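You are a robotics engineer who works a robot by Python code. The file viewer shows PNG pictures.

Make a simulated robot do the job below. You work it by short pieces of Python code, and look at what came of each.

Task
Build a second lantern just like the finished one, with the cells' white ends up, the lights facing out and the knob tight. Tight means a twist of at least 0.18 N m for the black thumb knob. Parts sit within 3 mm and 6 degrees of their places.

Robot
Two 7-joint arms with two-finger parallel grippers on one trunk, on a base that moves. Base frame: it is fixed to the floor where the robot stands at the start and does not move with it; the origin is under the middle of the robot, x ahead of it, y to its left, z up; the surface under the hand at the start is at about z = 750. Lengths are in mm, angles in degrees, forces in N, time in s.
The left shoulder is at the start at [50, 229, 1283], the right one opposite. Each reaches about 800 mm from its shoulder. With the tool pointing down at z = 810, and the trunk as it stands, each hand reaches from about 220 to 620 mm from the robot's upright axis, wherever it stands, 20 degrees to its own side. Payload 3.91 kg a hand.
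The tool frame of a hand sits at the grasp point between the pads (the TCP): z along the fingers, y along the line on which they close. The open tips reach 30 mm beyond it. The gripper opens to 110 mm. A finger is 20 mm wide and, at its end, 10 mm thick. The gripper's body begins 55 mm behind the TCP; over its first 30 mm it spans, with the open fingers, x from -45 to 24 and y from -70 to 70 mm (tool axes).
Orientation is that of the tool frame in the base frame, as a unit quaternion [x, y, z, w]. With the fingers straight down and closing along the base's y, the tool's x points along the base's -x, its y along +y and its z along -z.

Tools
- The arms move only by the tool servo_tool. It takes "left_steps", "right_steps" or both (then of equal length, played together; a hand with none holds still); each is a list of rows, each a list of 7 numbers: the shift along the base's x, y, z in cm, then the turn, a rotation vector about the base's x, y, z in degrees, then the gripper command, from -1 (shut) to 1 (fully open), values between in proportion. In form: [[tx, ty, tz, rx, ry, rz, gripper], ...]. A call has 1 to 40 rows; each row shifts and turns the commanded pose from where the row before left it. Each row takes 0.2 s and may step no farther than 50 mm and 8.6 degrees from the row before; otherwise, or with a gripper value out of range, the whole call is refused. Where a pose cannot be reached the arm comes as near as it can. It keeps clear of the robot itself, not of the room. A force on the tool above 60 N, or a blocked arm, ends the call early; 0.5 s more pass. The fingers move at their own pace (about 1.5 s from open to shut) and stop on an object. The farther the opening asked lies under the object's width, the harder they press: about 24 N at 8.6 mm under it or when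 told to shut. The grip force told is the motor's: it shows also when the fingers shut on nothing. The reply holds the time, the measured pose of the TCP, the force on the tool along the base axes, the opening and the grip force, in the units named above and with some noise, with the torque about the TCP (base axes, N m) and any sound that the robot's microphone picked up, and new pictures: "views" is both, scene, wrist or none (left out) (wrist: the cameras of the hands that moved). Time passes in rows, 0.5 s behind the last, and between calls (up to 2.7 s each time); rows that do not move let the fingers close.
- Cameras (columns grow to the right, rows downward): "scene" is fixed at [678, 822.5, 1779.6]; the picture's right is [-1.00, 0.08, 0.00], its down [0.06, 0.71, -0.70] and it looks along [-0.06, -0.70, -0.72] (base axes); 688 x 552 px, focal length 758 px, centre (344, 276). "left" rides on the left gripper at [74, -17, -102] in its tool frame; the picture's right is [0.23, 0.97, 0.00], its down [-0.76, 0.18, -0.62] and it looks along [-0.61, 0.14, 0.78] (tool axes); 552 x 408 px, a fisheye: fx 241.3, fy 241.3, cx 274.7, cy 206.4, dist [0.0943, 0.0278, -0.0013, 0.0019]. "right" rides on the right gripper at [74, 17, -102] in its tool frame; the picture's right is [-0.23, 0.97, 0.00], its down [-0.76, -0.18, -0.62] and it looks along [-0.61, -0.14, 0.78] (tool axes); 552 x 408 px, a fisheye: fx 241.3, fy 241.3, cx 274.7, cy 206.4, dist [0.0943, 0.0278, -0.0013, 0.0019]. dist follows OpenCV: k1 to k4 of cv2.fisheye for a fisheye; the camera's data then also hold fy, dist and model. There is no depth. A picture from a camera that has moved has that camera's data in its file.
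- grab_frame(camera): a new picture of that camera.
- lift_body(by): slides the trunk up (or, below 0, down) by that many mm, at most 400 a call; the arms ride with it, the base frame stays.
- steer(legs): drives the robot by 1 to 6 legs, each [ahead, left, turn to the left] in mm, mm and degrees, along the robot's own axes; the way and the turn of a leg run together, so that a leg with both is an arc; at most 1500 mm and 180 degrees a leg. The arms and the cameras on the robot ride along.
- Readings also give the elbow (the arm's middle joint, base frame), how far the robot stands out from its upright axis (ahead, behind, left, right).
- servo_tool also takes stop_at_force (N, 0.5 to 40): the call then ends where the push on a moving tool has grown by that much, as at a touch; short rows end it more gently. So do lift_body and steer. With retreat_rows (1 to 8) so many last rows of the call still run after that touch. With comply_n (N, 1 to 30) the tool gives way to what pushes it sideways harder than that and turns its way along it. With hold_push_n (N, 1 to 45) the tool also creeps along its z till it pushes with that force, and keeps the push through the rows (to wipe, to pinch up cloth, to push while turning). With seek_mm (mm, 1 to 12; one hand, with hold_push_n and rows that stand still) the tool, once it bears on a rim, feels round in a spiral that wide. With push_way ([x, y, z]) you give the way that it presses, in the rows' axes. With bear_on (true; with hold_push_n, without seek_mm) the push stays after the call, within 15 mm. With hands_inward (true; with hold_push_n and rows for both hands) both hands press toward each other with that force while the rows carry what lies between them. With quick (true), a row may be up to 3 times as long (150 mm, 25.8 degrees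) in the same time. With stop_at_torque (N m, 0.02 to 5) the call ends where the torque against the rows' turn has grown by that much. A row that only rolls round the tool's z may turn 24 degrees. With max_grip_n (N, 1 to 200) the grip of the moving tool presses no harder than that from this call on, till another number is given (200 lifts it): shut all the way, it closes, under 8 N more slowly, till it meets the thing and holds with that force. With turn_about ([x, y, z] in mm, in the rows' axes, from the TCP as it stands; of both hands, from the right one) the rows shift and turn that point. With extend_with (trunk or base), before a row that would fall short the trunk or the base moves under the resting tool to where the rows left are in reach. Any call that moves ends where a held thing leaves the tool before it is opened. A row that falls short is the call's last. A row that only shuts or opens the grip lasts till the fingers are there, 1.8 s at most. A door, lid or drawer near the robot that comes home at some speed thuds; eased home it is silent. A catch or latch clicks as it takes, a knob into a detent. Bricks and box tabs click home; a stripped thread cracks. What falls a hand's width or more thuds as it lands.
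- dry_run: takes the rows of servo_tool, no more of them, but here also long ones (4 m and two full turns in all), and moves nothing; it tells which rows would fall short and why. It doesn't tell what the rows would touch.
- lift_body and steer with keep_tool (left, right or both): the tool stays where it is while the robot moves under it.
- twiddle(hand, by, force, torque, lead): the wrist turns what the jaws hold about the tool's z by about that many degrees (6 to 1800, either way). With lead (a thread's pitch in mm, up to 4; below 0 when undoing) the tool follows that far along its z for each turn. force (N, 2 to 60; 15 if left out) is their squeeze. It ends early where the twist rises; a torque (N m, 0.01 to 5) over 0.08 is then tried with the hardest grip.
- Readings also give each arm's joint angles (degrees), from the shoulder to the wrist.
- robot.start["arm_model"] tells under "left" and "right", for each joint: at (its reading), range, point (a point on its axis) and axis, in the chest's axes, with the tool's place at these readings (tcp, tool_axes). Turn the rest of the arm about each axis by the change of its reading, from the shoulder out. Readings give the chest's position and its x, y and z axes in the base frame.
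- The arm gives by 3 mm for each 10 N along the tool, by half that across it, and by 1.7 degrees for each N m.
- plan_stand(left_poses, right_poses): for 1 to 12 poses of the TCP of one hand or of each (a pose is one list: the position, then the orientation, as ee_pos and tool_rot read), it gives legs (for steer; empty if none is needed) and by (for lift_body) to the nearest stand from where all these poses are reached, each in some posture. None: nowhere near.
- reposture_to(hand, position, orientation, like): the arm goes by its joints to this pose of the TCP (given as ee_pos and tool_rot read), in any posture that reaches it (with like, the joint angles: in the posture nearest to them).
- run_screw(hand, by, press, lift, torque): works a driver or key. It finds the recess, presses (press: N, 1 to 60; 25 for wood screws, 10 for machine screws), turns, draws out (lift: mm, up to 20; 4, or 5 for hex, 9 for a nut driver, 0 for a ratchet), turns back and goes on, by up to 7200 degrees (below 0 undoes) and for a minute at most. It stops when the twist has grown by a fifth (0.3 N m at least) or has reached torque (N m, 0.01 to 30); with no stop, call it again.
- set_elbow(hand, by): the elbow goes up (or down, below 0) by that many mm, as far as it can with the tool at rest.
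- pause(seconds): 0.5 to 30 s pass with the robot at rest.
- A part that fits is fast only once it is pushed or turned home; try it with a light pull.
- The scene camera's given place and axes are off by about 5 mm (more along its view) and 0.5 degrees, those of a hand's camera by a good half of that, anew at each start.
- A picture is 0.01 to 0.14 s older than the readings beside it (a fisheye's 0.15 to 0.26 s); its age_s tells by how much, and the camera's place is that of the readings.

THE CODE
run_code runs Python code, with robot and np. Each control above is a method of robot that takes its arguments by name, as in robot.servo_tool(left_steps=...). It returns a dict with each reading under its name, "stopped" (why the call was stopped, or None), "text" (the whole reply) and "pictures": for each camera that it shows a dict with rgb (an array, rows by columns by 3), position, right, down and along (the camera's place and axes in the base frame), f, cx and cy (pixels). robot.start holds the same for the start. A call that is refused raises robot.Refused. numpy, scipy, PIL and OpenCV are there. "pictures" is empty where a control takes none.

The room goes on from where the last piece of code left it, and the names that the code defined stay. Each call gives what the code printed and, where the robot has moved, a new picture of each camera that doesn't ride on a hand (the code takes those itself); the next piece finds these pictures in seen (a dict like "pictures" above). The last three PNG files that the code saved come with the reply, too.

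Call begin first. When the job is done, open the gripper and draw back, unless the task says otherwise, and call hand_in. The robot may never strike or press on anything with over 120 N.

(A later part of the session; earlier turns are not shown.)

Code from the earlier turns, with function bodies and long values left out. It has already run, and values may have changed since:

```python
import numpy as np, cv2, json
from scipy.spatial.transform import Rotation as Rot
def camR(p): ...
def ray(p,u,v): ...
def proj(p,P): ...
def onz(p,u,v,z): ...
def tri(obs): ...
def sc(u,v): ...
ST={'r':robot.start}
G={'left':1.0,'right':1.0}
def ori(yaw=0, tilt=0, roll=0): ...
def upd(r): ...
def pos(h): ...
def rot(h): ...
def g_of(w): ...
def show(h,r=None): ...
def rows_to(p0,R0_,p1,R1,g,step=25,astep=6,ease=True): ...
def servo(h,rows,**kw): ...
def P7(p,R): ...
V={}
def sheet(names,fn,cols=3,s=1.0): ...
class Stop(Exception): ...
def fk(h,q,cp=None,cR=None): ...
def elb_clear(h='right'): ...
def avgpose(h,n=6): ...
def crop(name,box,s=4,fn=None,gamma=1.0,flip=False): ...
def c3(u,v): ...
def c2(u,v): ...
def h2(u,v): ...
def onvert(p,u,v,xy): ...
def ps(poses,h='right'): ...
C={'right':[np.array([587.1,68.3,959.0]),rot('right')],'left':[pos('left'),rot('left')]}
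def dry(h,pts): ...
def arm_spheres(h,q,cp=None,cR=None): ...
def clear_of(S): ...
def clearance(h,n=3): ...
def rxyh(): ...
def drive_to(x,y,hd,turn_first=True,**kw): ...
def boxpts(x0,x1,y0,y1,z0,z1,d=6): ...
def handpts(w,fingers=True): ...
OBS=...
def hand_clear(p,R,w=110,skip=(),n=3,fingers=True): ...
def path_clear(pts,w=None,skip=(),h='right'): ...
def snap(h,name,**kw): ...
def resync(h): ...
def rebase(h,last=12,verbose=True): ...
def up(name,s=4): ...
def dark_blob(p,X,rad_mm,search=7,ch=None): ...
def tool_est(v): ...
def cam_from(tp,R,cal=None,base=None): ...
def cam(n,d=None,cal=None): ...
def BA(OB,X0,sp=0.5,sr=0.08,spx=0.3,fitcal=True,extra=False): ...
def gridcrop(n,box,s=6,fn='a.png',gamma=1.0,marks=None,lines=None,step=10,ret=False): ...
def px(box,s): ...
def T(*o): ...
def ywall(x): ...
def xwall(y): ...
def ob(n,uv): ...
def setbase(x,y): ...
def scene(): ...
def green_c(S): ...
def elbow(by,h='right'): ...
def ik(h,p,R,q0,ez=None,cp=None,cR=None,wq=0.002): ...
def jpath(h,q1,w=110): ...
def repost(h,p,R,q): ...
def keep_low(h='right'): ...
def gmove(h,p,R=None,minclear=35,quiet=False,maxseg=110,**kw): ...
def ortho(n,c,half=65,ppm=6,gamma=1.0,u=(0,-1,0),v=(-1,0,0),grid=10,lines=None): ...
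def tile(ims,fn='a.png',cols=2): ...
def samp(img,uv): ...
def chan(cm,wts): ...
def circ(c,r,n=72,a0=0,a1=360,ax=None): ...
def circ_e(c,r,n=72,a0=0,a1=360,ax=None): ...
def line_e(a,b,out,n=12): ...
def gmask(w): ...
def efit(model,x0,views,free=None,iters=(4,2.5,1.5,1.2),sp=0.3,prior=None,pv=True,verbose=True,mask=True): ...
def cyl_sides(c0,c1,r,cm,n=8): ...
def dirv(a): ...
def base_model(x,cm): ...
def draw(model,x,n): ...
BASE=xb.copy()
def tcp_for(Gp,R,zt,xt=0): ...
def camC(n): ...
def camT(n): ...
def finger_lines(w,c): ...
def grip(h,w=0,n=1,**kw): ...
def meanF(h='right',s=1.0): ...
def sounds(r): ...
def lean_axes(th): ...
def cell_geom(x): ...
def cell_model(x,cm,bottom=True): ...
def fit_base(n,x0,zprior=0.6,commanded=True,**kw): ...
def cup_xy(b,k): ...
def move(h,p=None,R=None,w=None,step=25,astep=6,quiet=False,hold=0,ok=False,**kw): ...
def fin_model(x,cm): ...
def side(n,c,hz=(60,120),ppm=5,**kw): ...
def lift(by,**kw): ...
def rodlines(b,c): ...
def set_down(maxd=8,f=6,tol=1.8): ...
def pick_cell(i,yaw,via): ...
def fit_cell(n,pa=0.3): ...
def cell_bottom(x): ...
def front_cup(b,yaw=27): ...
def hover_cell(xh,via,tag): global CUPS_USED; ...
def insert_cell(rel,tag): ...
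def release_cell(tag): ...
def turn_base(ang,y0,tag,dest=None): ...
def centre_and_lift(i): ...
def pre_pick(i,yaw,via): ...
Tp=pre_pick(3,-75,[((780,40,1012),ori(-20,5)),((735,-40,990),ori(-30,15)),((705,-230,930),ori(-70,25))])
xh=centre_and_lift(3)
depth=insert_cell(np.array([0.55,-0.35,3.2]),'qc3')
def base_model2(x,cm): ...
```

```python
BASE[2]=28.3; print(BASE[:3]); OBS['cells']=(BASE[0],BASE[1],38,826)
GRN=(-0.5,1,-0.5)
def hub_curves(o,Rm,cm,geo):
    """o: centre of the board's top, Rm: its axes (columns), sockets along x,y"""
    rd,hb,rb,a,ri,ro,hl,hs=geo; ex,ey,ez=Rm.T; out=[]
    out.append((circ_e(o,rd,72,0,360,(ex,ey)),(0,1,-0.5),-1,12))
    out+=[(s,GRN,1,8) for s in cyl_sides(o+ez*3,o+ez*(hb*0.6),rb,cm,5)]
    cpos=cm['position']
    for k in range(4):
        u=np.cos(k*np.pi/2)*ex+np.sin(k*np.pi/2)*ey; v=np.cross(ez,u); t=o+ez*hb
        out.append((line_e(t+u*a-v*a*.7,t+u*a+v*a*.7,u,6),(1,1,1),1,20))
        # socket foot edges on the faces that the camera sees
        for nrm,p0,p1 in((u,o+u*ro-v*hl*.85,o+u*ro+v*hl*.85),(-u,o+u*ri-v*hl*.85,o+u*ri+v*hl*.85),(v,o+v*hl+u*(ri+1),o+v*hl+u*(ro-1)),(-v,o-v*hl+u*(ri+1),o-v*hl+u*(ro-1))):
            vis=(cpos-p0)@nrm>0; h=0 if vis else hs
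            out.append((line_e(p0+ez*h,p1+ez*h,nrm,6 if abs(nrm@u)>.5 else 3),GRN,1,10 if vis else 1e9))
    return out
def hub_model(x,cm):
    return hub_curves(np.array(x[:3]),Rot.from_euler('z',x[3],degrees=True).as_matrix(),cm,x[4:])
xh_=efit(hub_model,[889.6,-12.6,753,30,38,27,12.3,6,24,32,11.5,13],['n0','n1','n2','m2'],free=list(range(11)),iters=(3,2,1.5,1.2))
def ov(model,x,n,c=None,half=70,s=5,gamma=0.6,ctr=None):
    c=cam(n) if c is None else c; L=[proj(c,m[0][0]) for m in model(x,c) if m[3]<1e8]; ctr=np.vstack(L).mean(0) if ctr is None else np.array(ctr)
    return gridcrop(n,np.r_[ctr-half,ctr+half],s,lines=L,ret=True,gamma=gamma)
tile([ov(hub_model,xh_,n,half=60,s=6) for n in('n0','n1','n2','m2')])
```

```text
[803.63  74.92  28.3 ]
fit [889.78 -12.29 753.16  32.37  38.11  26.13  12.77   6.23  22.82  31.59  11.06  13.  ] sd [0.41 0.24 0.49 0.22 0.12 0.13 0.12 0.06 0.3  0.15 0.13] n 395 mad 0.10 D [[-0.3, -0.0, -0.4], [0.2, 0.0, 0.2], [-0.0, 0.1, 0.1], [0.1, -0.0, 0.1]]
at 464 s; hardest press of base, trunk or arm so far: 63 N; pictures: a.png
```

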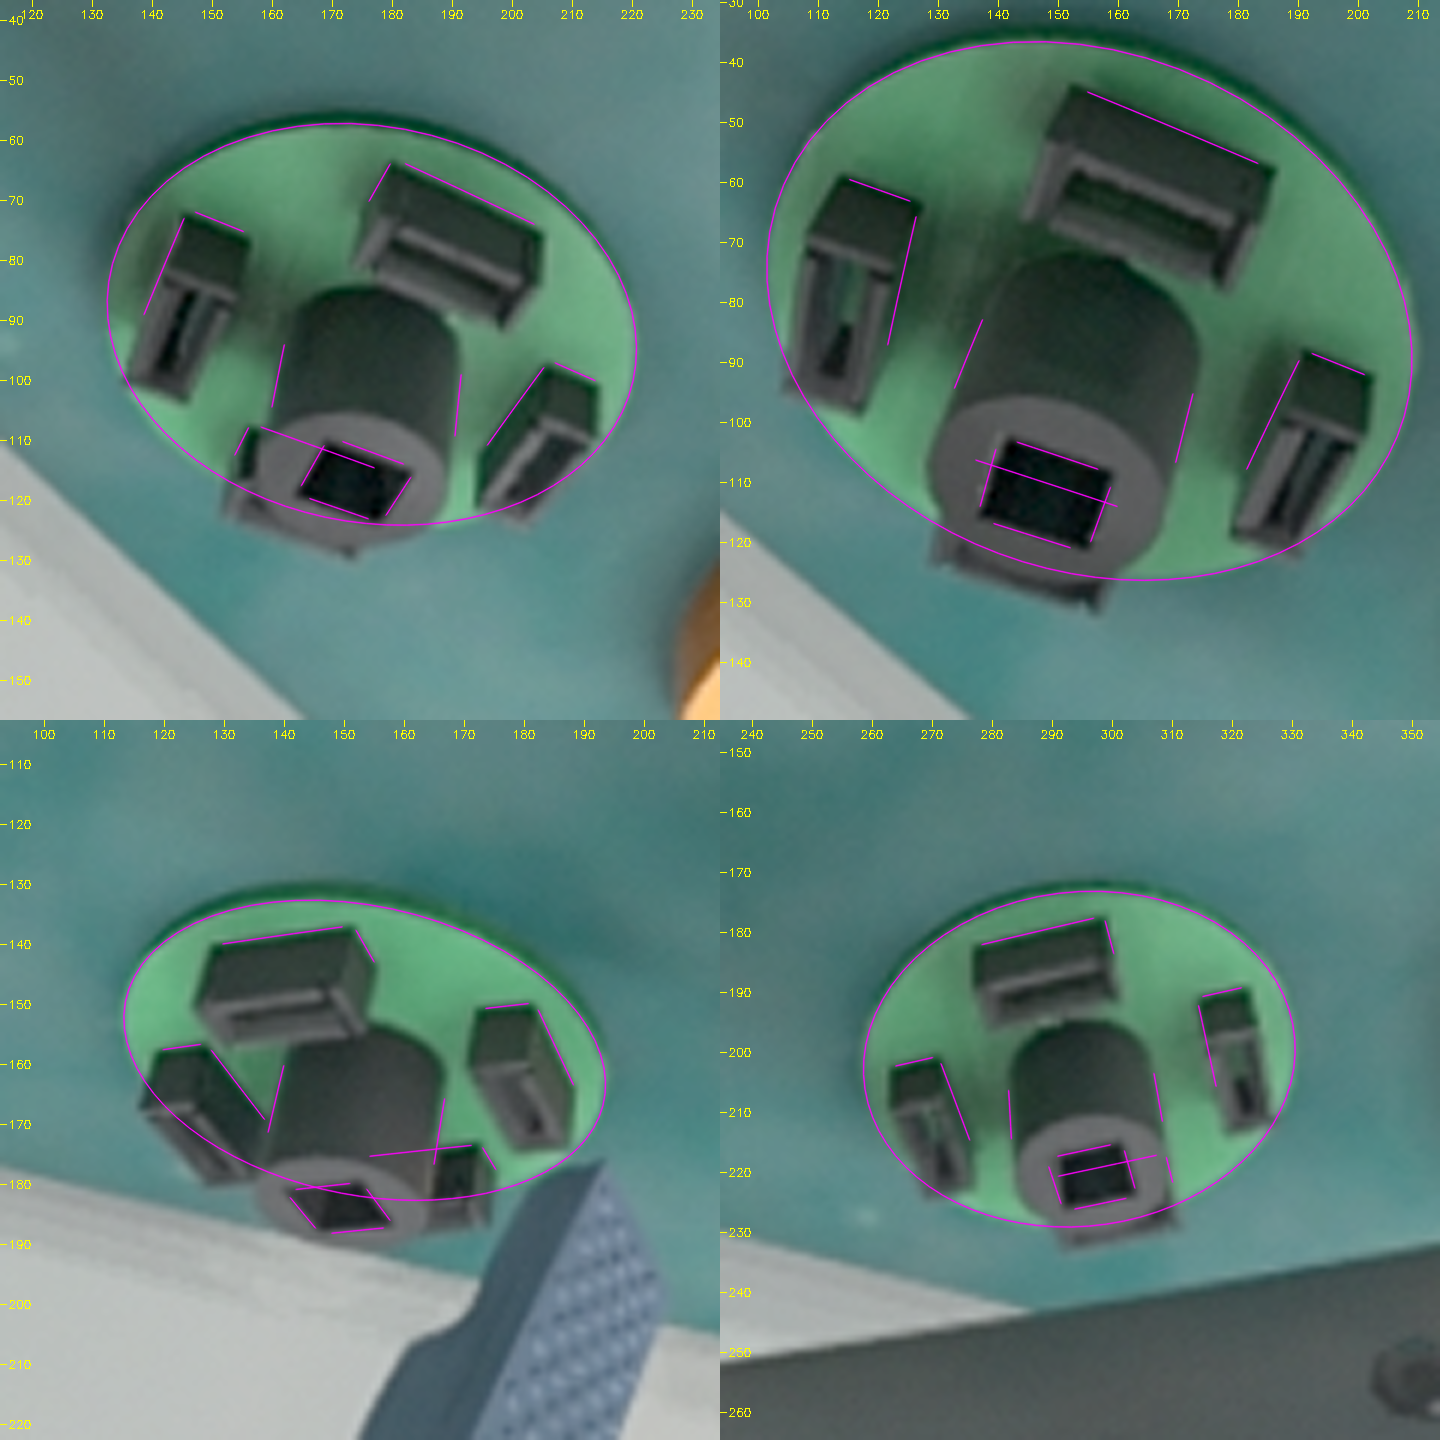

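```python
HUB=xh_[:4].copy(); HGEO=xh_[4:].copy(); OBS['hub']=(HUB[0],HUB[1],39,780)
def sock_clear(Tp,R,w,hub):
    Pn=[]
    for s in(1,-1):
        Pn+=[boxpts(-10,10,w/2,w/2+11,2,30,1)*[1,s,1],boxpts(-10,10,w/2,w/2+16,-30,2,2)*[1,s,1]]
    Pn=R.apply(np.vstack(Pn))+Tp-hub[:3]; best=1e9
    for k in range(4):
        u=dirv(hub[3]+90*k); v=dirv(hub[3]+90*k+90)
        d=np.c_[np.maximum(np.abs(Pn@u-27.2)-4.6,0),np.maximum(np.abs(Pn@v)-11.3,0),np.maximum(Pn[:,2]-13,0)]
        best=min(best,np.linalg.norm(d,axis=1).min())
    return best
LH=40; zt=30-10/np.tan(np.radians(LH))
for yaw in(32.4,45,55,62,68):
    R=ori(yaw,LH); row=[]
    for zl in(768,766,764,762):
        Gp=np.r_[HUB[:2],zl+10/np.sin(np.radians(LH))]; Tp=tcp_for(Gp,R,zt); row.append(round(sock_clear(Tp,R,33,HUB),1))
    q,e=ik('right',Tp,R,[10,50,0,70,50,-70,0],ez=1030)
    print(yaw,row,hand_clear(Tp,R,33,skip=('hub',),n=4),q,round(e,1))
def post_model(x,cm):
    cx,cy,yaw,a=x; cp=cm['position'][:2]-[cx,cy]; out=[]
    cs=[np.r_[cx,cy,0]+a*np.sqrt(2)*dirv(yaw+90*k) for k in range(4)]; s=np.array([-cp[1],cp[0],0]); s/=np.linalg.norm(s)
    ang=[(c-cm['position'])@s/np.linalg.norm((c-cm['position'])[:2]) for c in cs]
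    for i,k in((np.argmax(ang),1),(np.argmin(ang),-1)): out.append((line_e(cs[i]+[0,0,812],cs[i]+[0,0,838],s*k,14),(1,0,0),0,8))
    return out
efit(post_model,[834.3,101.7,26.9,5.8],['n0','n1','n2','f1','f2','f3'],free=[0,1,3],iters=(2.5,1.5))
tile([side(n,(834.3,101.7,860),(25,110),7) for n in('n0','f1','f2','f3')],'a.png',4)
```

```text
32.4 [np.float64(1.8), np.float64(0.0), np.float64(0.0), np.float64(0.0)] [('table', 12.0), ('cells', 17.8), ('base', 30.9), ('back', 31.2)] [ 17.82  47.28  -3.74  45.52  69.56 -38.34 -33.17] 0.0
45 [np.float64(1.8), np.float64(0.0), np.float64(0.0), np.float64(0.0)] [('table', 12.0), ('back', 18.1), ('cells', 31.1), ('base', 34.3)] [ 26.5   41.91  13.65  32.42  65.85 -51.21 -63.2 ] 0.0
55 [np.float64(1.8), np.float64(0.0), np.float64(0.0), np.float64(0.0)] [('back', 9.1), ('table', 12.0), ('base', 36.3), ('cells', 40.5)] [ 42.65  42.23  35.18  10.13  45.   -56.94 -87.61] 2.7
62 [np.float64(2.3), np.float64(0.8), np.float64(0.0), np.float64(0.0)] [('back', 3.9), ('table', 12.0), ('base', 35.0), ('cells', 46.7)] [ 43.45  43.95  23.02   8.15  56.5  -58.35 -92.96] 12.5
68 [np.float64(4.0), np.float64(2.5), np.float64(1.1), np.float64(0.0)] [('back', 0.0), ('table', 12.0), ('base', 34.3), ('strip0', 50.0)] [ 43.59  46.18  -5.2    7.82  83.73 -58.65 -96.52] 21.0
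fit [834.63 101.4   26.9    5.95] sd [0.28 0.27 0.04] n 139 mad 0.13 D [[-0.1, 0.0, 0.0], [0.1, -0.0, 0.0], [0.0, -0.0, -0.0], [0.0, -0.0, 0.0], [0.1, -0.2, 0.0], [-0.1, 0.2, -0.0]]
at 464 s; hardest press of base, trunk or arm so far: 63 N; pictures: a.png
```

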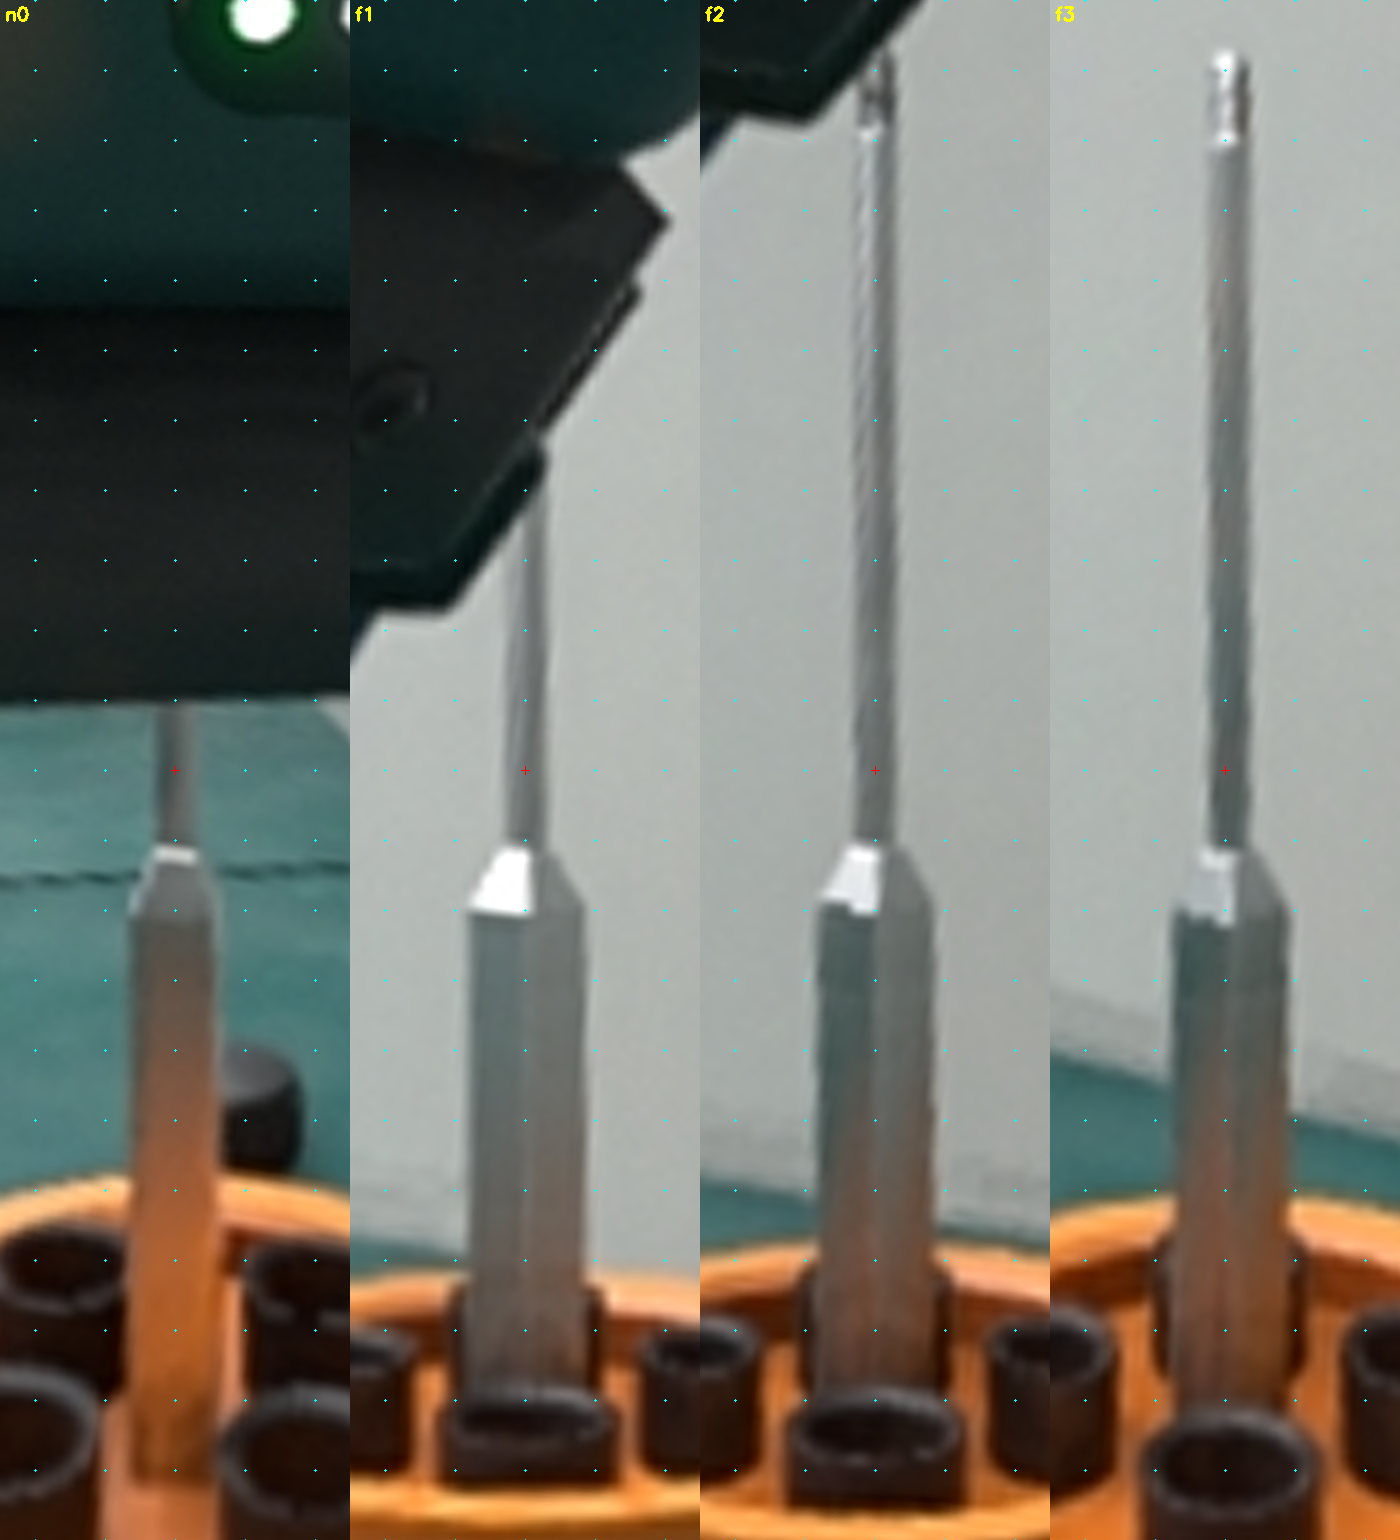

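```python
rebase('right',last=6)
Rh=ori(32.4,LH); GZ=768+10/np.sin(np.radians(LH)); Tp=tcp_for(np.r_[HUB[:2],GZ],Rh,zt)
G['right']=g_of(38)
path=[((775,25,1012),ori(-10,10)),((790,-50,950),ori(25,35)),(Tp+[-30,-19,75],Rh),(Tp+[0,0,35],Rh)]
pc=path_clear(path); d=dry('right',path+[(Tp,Rh)]); print(Tp,pc,d); assert 'every row' in d and min(v for _,v in pc)>10
def hub_model2(x,cm): return hub_model(np.r_[x,HGEO],cm)
def fit_hub(n,x0,zp=1.0,commanded=True,z0=753.16,**kw):
    c=camC(n) if commanded else dict(cam(n),w=V[n]['w'])
    return efit(hub_model2,x0,[c],pv=False,prior=lambda x:[(x[2]-z0)/zp],**kw)
for i,(p,R) in enumerate(path):
    gmove('right',p,R,quiet=i<3)
    if i>=2: snap('right',f'ha{i}'); xx=fit_hub(f'ha{i}',HUB,iters=(5,3,2,1.2)); fit_hub(f'ha{i}',HUB,commanded=False,iters=(5,3,2,1.2))
tile([ov(hub_model2,xx,'ha3',camC('ha3'),half=90,s=5)],cols=1)
```

```text
rebase [ 0.14  0.06  2.13 -0.17 -0.04  0.06] sd [0.51 0.32 1.52 0.06 0.08 0.05] 6
[879.97 -18.52 797.41] [('rod', 16.8), ('rod', 31.7), ('rod', 50.4), ('hub', 23.0)] every row is in reach
fit [889.8  -12.48 753.83  32.44] sd [0.31 0.19 0.33 0.4 ] n 97 mad 0.11 D 
fit [889.28 -12.   753.14  32.48] sd [0.31 0.19 0.33 0.4 ] n 97 mad 0.10 D 
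right t 471.8 pos [880.7, -18.1, 830.0] ytr [32.22 39.83  0.07] F [0.2, 0.1, 0.0] M [-0.02, 0.01, -0.02] w 38.3 gf 0.0 elb [493.2, -156.0, 1045.9] q [13.9, 52.5, -4.7, 55.4, 68.1, -41.0, -22.9] stop None
   err [ 0.73  0.42 -2.41 -0.05  0.17 -0.14] clr [('rod', 110), ('back', 122), ('strip0', 142)]
fit [889.17 -12.08 755.06  32.18] sd [0.2  0.13 0.21 0.4 ] n 90 mad 0.10 D 
fit [889.12 -12.16 753.59  32.2 ] sd [0.2  0.13 0.2  0.4 ] n 90 mad 0.10 D
at 472 s; hardest press of base, trunk or arm so far: 63 N; pictures: scene, a.png
```

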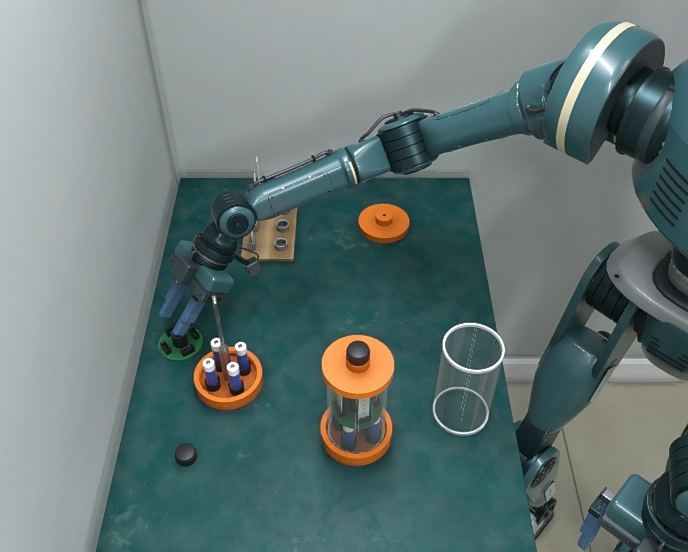

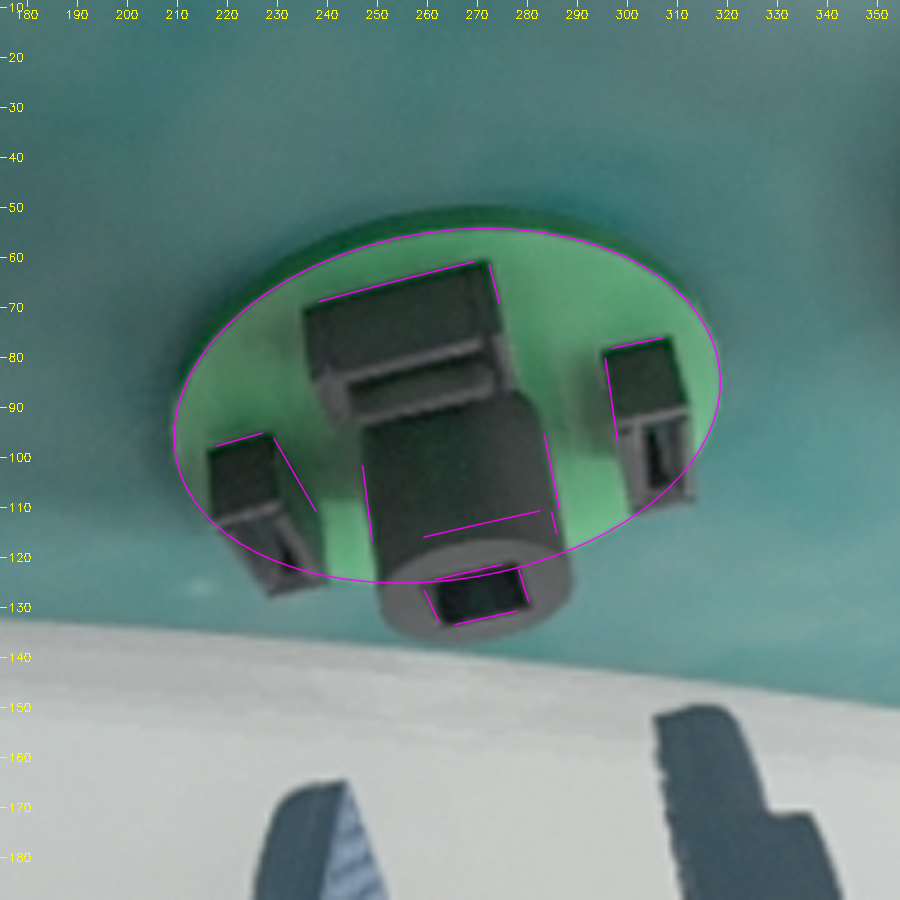

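```python
c=camC('ha3'); o=xx[:3]; u=dirv(xx[3]+180)
for nm,uv,pt in(('near socket top edge',(256,80),o+u*31.6),('side socket end',(305,92.5),o+u*11.06+dirv(xx[3]+90)*27.2)): print(nm,onvert(c,*uv,pt[:2])[2]-o[2])
Tp=tcp_for(np.r_[xx[:2],GZ+xx[2]-753.16],Rh,zt)
move('right',Tp+[0,0,6],step=6,stop_at_force=3)
snap('right','ha4'); xx=fit_hub('ha4',xx,z0=xx[2],iters=(4,2,1.2))
Tp=tcp_for(np.r_[xx[:2],GZ+xx[2]-753.16],Rh,zt)
move('right',Tp,step=2,stop_at_force=3)
snap('right','ha5'); xx=fit_hub('ha5',xx,z0=xx[2],iters=(4,2,1.2)); print(tcp_for(np.r_[xx[:2],GZ+xx[2]-753.16],Rh,zt)-Tp)
tile([ov(hub_model2,xx,'ha5',camC('ha5'),half=90,s=6,ctr=(275,150))],cols=1)
```

```text
near socket top edge 12.028512335776554
side socket end 12.663622546924785
right t 474.1 pos [878.2, -18.8, 803.2] ytr [32.1  39.94  0.08] F [0.0, 0.2, 0.8] M [-0.03, 0.02, 0.03] w 38.3 gf 0.0 elb [492.5, -139.3, 1032.5] q [15.9, 49.5, -5.2, 49.7, 69.4, -38.6, -28.3] stop None
   err [-1.15 -0.49 -2.11] [ 0.02  0.08 -0.25]
fit [889.32 -11.63 755.08  32.35] sd [0.22 0.14 0.17 0.36] n 82 mad 0.12 D 
right t 475.9 pos [879.5, -18.7, 796.6] ytr [32.25 40.03 -0.01] F [0.0, 0.1, -0.1] M [0.01, 0.02, -0.03] w 38.3 gf 0.0 elb [491.8, -136.2, 1034.7] q [16.7, 48.8, -5.4, 48.1, 69.7, -38.1, -29.8] stop None
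   err [-0.01 -0.84 -2.73] [ 0.01 -0.03 -0.16]
fit [889.31 -11.91 755.26  32.38] sd [0.22 0.13 0.16 0.39] n 79 mad 0.12 D 
[-0.01 -0.29  0.18]
at 477 s; hardest press of base, trunk or arm so far: 63 N; pictures: scene, a.png
```

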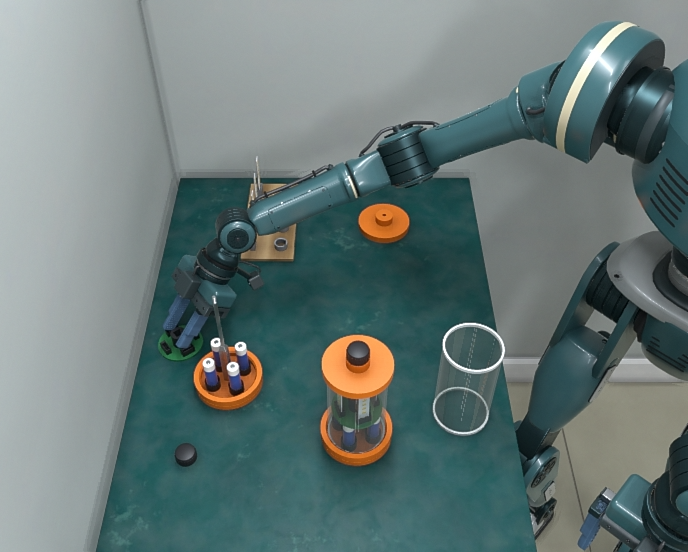

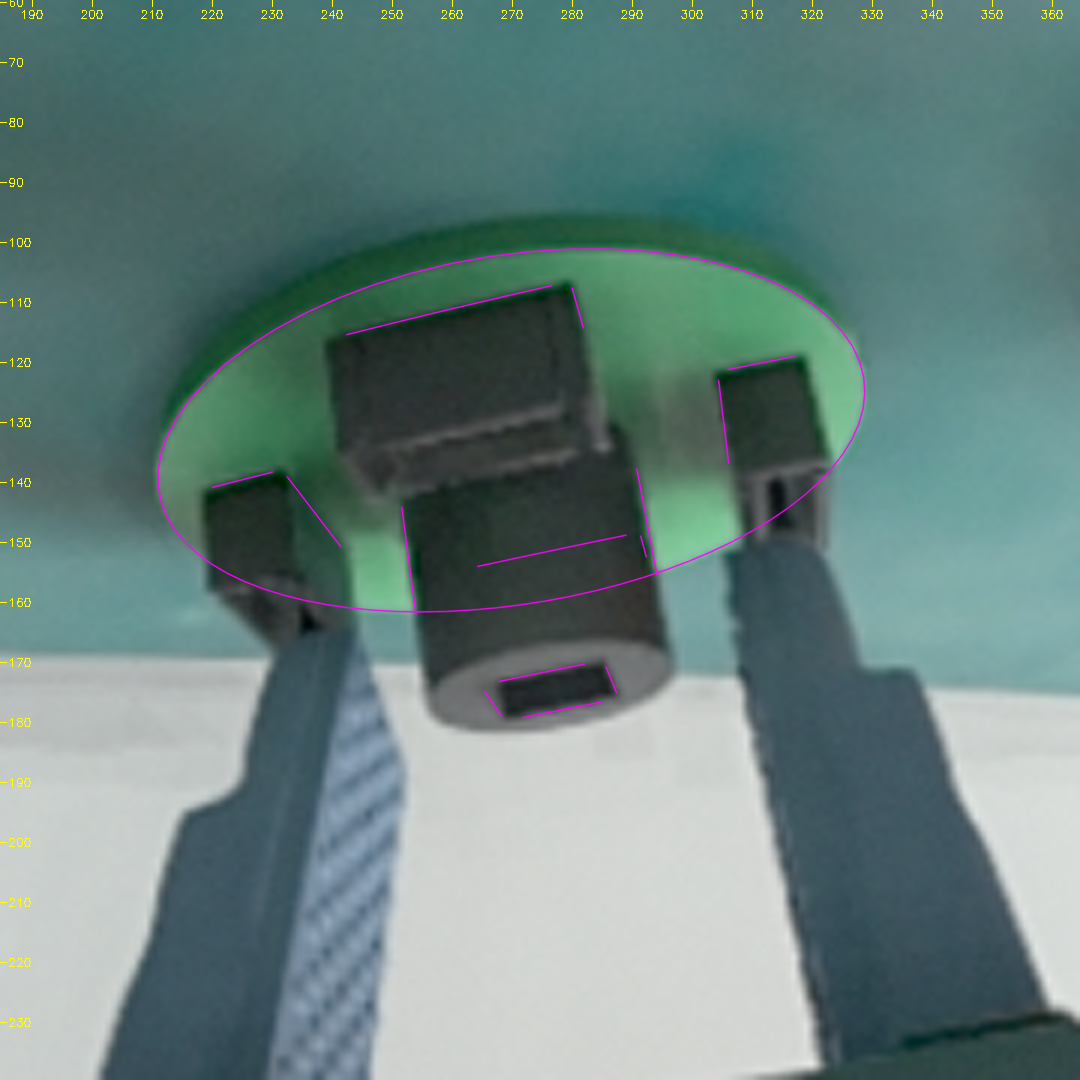

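```python
move('right',C['right'][0]+[0,-0.15,-1.0],step=1,stop_at_force=3)
r=grip('right',0); print(meanF(),sounds(r))
snap('right','hb0')
move('right',C['right'][0]+[0,0,15],step=4,stop_at_force=6); print(meanF())
move('right',C['right'][0]+[-20,-13,50],step=12)
snap('right','hb1')
HF,HL,HU=lean_axes(LH); HA=np.array([HF,HL,HU]).T
def hub_pose(x):
    o=np.array([0,0,zt])+HA@np.array([x[0],x[1],753.16-GZ+x[2]]); return o,HA@Rot.from_rotvec(x[3:6],degrees=True).as_matrix()
def hub_inhand(x,cm): return hub_curves(*hub_pose(x),cm,HGEO)
def fit_hub_hand(n,x0=np.zeros(6)):
    c=camT(n); return efit(hub_inhand,x0,[c],pv=False,iters=(4,2,1.2))
xa=fit_hub_hand('ha5'); x0_=fit_hub_hand('hb0',[0,0,1,0,0,0]); xhh=fit_hub_hand('hb1',x0_)
tile([ov(hub_inhand,x_,n,camT(n),half=80,s=5,ctr=(275,150)) for x_,n in((x0_,'hb0'),(xhh,'hb1'))])
```

```text
right t 477.3 pos [879.4, -17.5, 796.6] ytr [32.22 39.83  0.07] F [-0.6, -0.2, 0.1] M [0.01, -0.03, 0.03] w 38.3 gf 0.1 elb [495.4, -133.7, 1033.0] q [16.8, 48.7, -5.4, 47.8, 69.8, -38.0, -30.0] stop None
   err [-0.11  0.51 -1.73] [-0.05  0.17 -0.14]
right t 478.5 pos [879.3, -17.5, 796.5] ytr [32.49 39.98  0.05] F [-0.2, 1.0, -0.4] M [0.03, 0.03, -0.03] w 24.6 gf 23.6 elb [494.3, -136.7, 1031.7] q [16.9, 48.6, -5.3, 47.6, 70.1, -38.2, -30.8] stop None
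[-0.26 -0.07  0.11] ['hardest press of base, trunk or arm so far: 63 N', 'stops so far: 4']
right t 481.5 pos [880.1, -18.0, 810.6] ytr [32.49 39.98  0.05] F [-0.8, 0.5, -0.7] M [0.03, 0.02, -0.02] w 24.6 gf 23.6 elb [492.3, -144.0, 1039.3] q [15.3, 50.4, -5.0, 51.5, 68.9, -39.5, -26.9] stop None
   err [ 0.59  0.01 -2.73] [0.02 0.04 0.12]
[-0.2  -0.06 -0.47]
right t 484.0 pos [858.8, -30.7, 860.6] ytr [32.49 39.98  0.05] F [-0.3, 0.6, -0.8] M [-0.02, 0.01, -0.01] w 24.6 gf 23.7 elb [477.3, -193.8, 1063.6] q [2.5, 59.0, -0.4, 67.7, 69.4, -41.6, -14.4] stop None
   err [-0.71  0.31 -2.73] [0.02 0.04 0.12]
fit [-0.23 -0.23  0.23 -0.16  0.02  0.08] sd [0.32 0.08 0.17 0.21 0.25 0.42] n 78 mad 0.12 D 
fit [-0.15 -0.16  1.34 -0.16  0.34 -0.82] sd [0.34 0.1  0.17 0.25 0.32 0.46] n 68 mad 0.09 D 
fit [-0.43 -0.05  1.42 -0.17  0.57 -1.16] sd [0.73 0.12 0.25 0.32 0.64 0.53] n 44 mad 0.10 D
at 485 s; hardest press of base, trunk or arm so far: 63 N; pictures: scene, a.png
```

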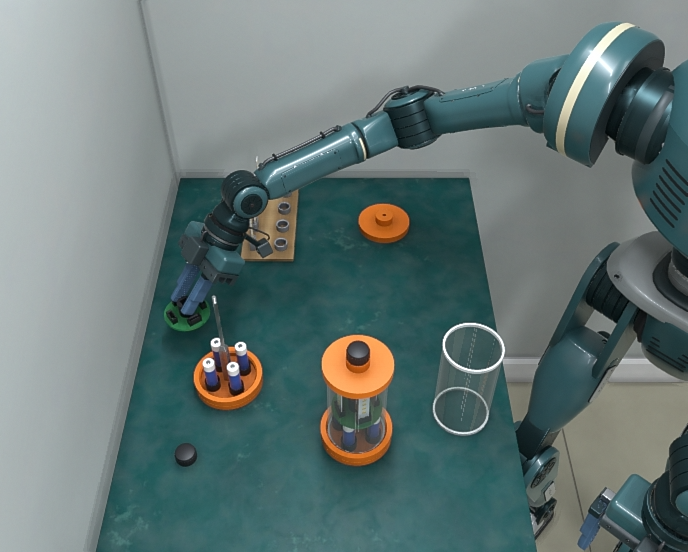

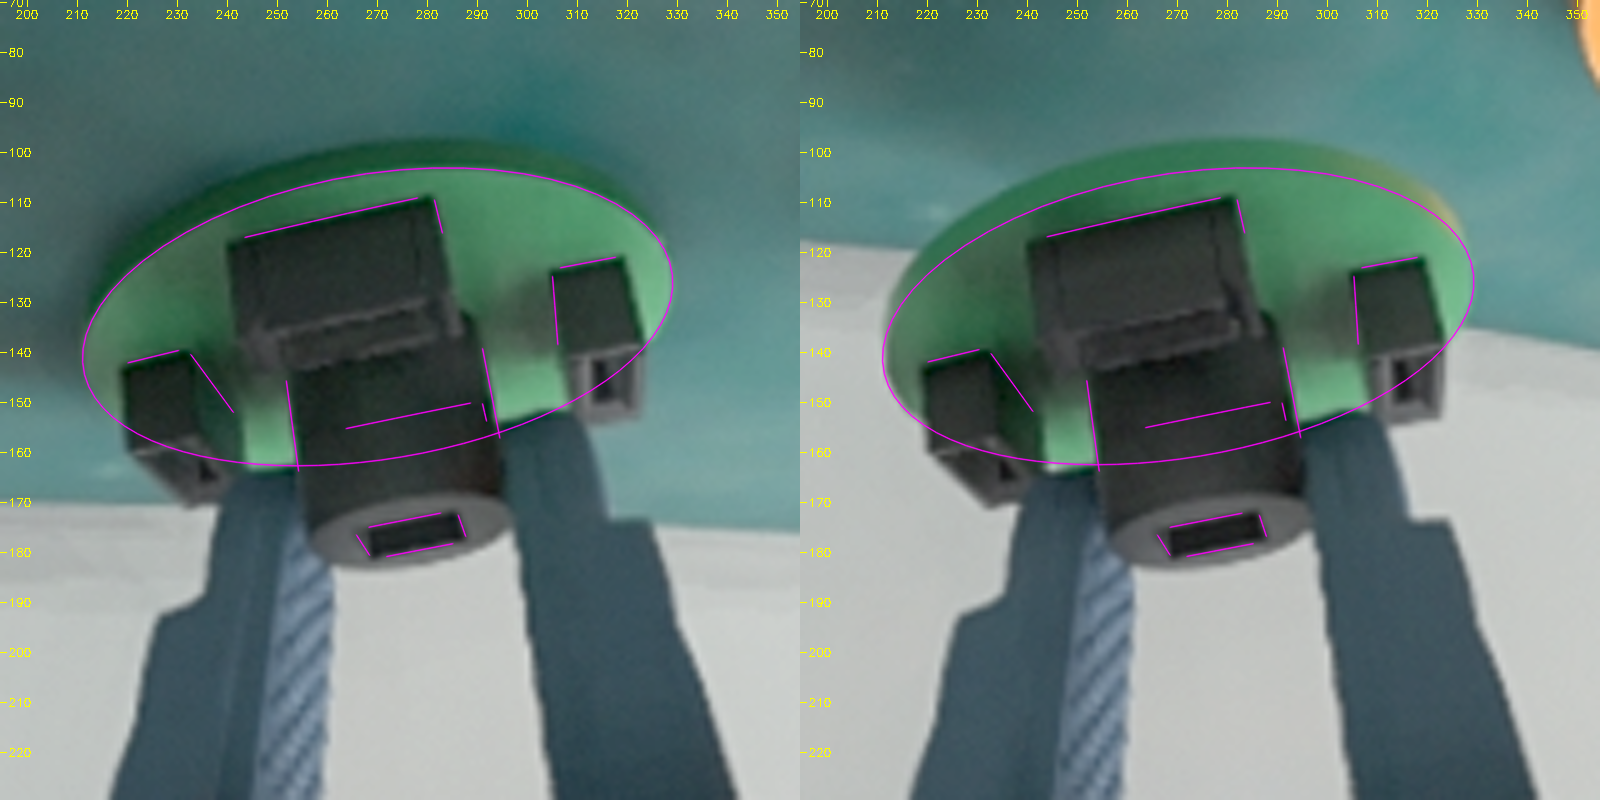

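```python
OBS.pop('hub'); rebase('right',last=6)
xhh=np.array([-0.2,-0.13,1.36,-0.16,0.3,-0.8]); Ho,HR=hub_pose(xhh)
def hub_target(oxyz,yaw):
    R=Rot.from_euler('z',yaw,degrees=True)*Rot.from_matrix(HR).inv(); return np.asarray(oxyz,float)-R.apply(Ho),R
PY=BASE[2]+45; bx=np.array([804.5,75.0])
path=[hub_target((810,-40,900),55),hub_target((785,10,985),PY),hub_target((*bx,985),PY),hub_target((*bx,974),PY)]
pc=path_clear(path,w=25); d=dry('right',path+[hub_target((*bx,826),PY)]); print(pc,d,hand_clear(*hub_target((*bx,828),PY),33,n=5)); assert 'every row' in d and min(v for _,v in pc)>7
for i,(p,R) in enumerate(path): gmove('right',p,R,quiet=i<3)
snap('right','hc0')
def rod_model(x,cm,z0=853,z1=947):
    return [(s,(1,0.3,0.3),0,8) for s in cyl_sides((x[0],x[1],z0+x[3]),(x[0],x[1],z1+x[3]),3,cm,16)]
def tops_model(x,cm):
    return [(circ_e(np.r_[x[:2],824.3+x[3]]+28.07*dirv(x[2]+90*k),9.1,24),(0,0,1),-1,20) for k in range(4)]
def stack_model(x,cm): return base_model2(x,cm)+rod_model(x,cm)+tops_model(x,cm)
c=camC('hc0'); b=efit(stack_model,[*bx,BASE[2],0],[c],pv=False,prior=lambda x:[x[3]/1.0],iters=(4,2.5,1.5,1.2))
print('hub centre',C['right'][0]+tool_est(V['hc0'])[1].apply(Ho))
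tile([ov(stack_model,b,'hc0',c,half=105,s=6,ctr=(265,95))],cols=1)
```

```text
rebase [-0.11 -0.02 -2.41 -0.01  0.08 -0.07] sd [0.67 0.5  0.38 0.03 0.07 0.15] 6
[('rod', 48.2), ('rod', 63.1), ('rod', 35.4), ('rod', 24.8)] every row is in reach [('post', 6.8), ('rod', 8.6), ('cells', 15.4), ('base', 61.4), ('back', 88.6)]
elbow [477.0, -227.5, 1103.9] [-6.6, 65.8, 27.2, 83.8, 93.0, -78.3, -48.2] [('side', 143), ('back', 148), ('rod', 241)]
right t 490.9 pos [801.4, 63.3, 1017.4] ytr [74.3  40.41  0.06] F [1.1, -0.3, 0.0] M [0.0, -0.01, -0.03] w 24.6 gf 24.1 elb [506.9, -192.9, 1105.5] q [14.0, 65.6, 3.3, 80.1, 90.4, -73.0, -44.2] stop None
   err [ 0.1  -0.5   0.57  0.07 -0.14  0.24] clr [('back', 132), ('side', 179), ('rod', 188)]
fit [804.62  77.06  29.46   0.23] sd [0.25 0.57 0.35 0.79] n 88 mad 0.27 D 
hub centre [804.48  75.07 974.02]
at 491 s; hardest press of base, trunk or arm so far: 63 N; pictures: scene, a.png
```

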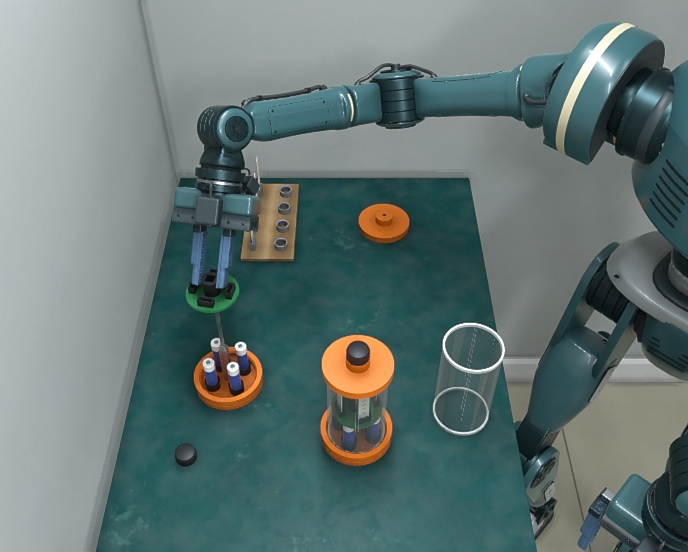

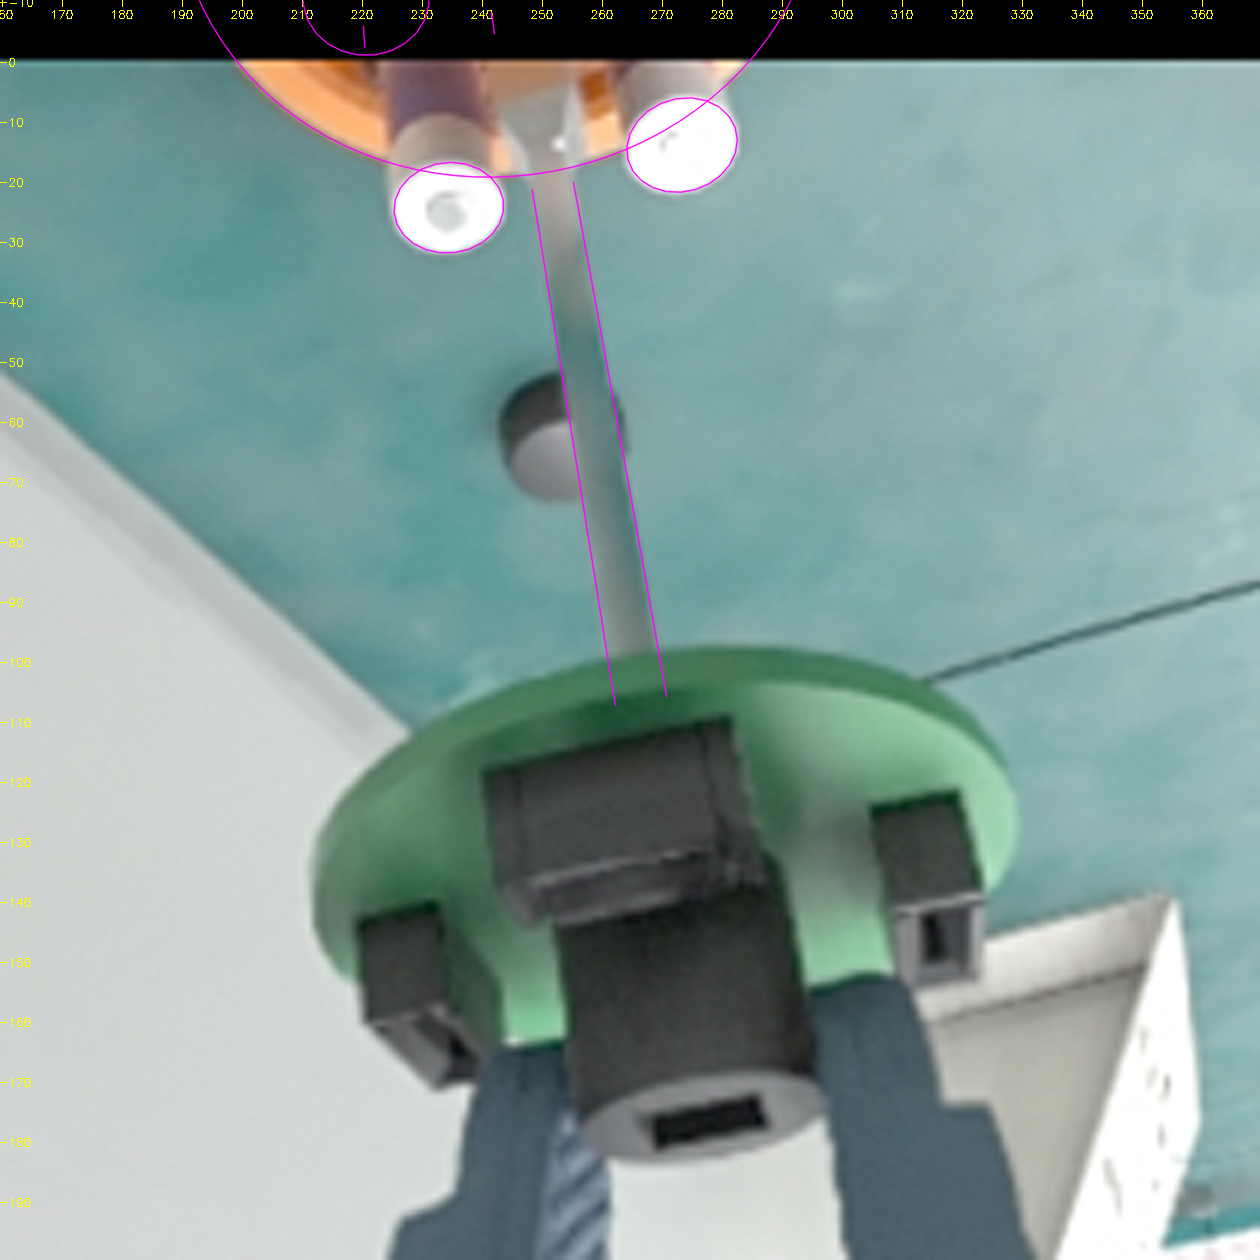

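```python
bx=np.array([804.7,76.2]); bz=0; byaw=BASE[2]
ims=[]
move('right',*hub_target((*bx,968),PY),step=3,stop_at_force=3,quiet=True)
move('right',*hub_target((*bx,955),PY),step=1.5,stop_at_force=3,quiet=True)
for j,z in enumerate((925,885,857)):
    move('right',*hub_target((*bx,z+bz),PY),step=5,stop_at_force=3,quiet=True)
    n=f'hc{j+1}'; snap('right',n); c=camC(n)
    ztop=z-25
    def m_(x,cm): return base_model2(x,cm)+(rod_model(x,cm,853,ztop) if ztop>865 else [])+(tops_model(x,cm) if z>870 else [])+rod_model(x,cm,z+33,947) if z<900 else base_model2(x,cm)+rod_model(x,cm,853,ztop)+tops_model(x,cm)
    b=efit(m_,[*bx,byaw,bz],[c],pv=False,prior=lambda x:[x[3]/1.5],iters=(4,2.5,1.5,1.2))
    cur=C['right'][0]+tool_est(V[n])[1].apply(Ho); print('hub - axis',cur[:2]-b[:2],'F',ST['r']['right_mean force'])
    ims.append(ov(m_,b,n,c,half=120,s=3,ctr=(270,120)))
    bx=bx+0.7*np.clip(b[:2]-cur[:2],-1.5,1.5); bz=0.6*b[3]
tile(ims,cols=2)
```

```text
fit [803.75  76.46  28.76  -0.77] sd [0.18 0.39 0.23 0.48] n 140 mad 0.30 D 
hub - axis [ 0.94 -0.25] F [0.1, 0.13, -0.55]
fit [804.13  76.81  29.13  -0.99] sd [0.15 0.32 0.24 0.3 ] n 164 mad 0.29 D 
hub - axis [-0.12 -0.43] F [-0.1, -0.6, -0.5]
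fit [804.44  76.77  27.83  -1.14] sd [0.09 0.19 0.39 0.2 ] n 84 mad 0.10 D 
hub - axis [-0.34 -0.09] F [0.47, 0.04, -0.36]
at 503 s; hardest press of base, trunk or arm so far: 63 N; pictures: scene, a.png
```

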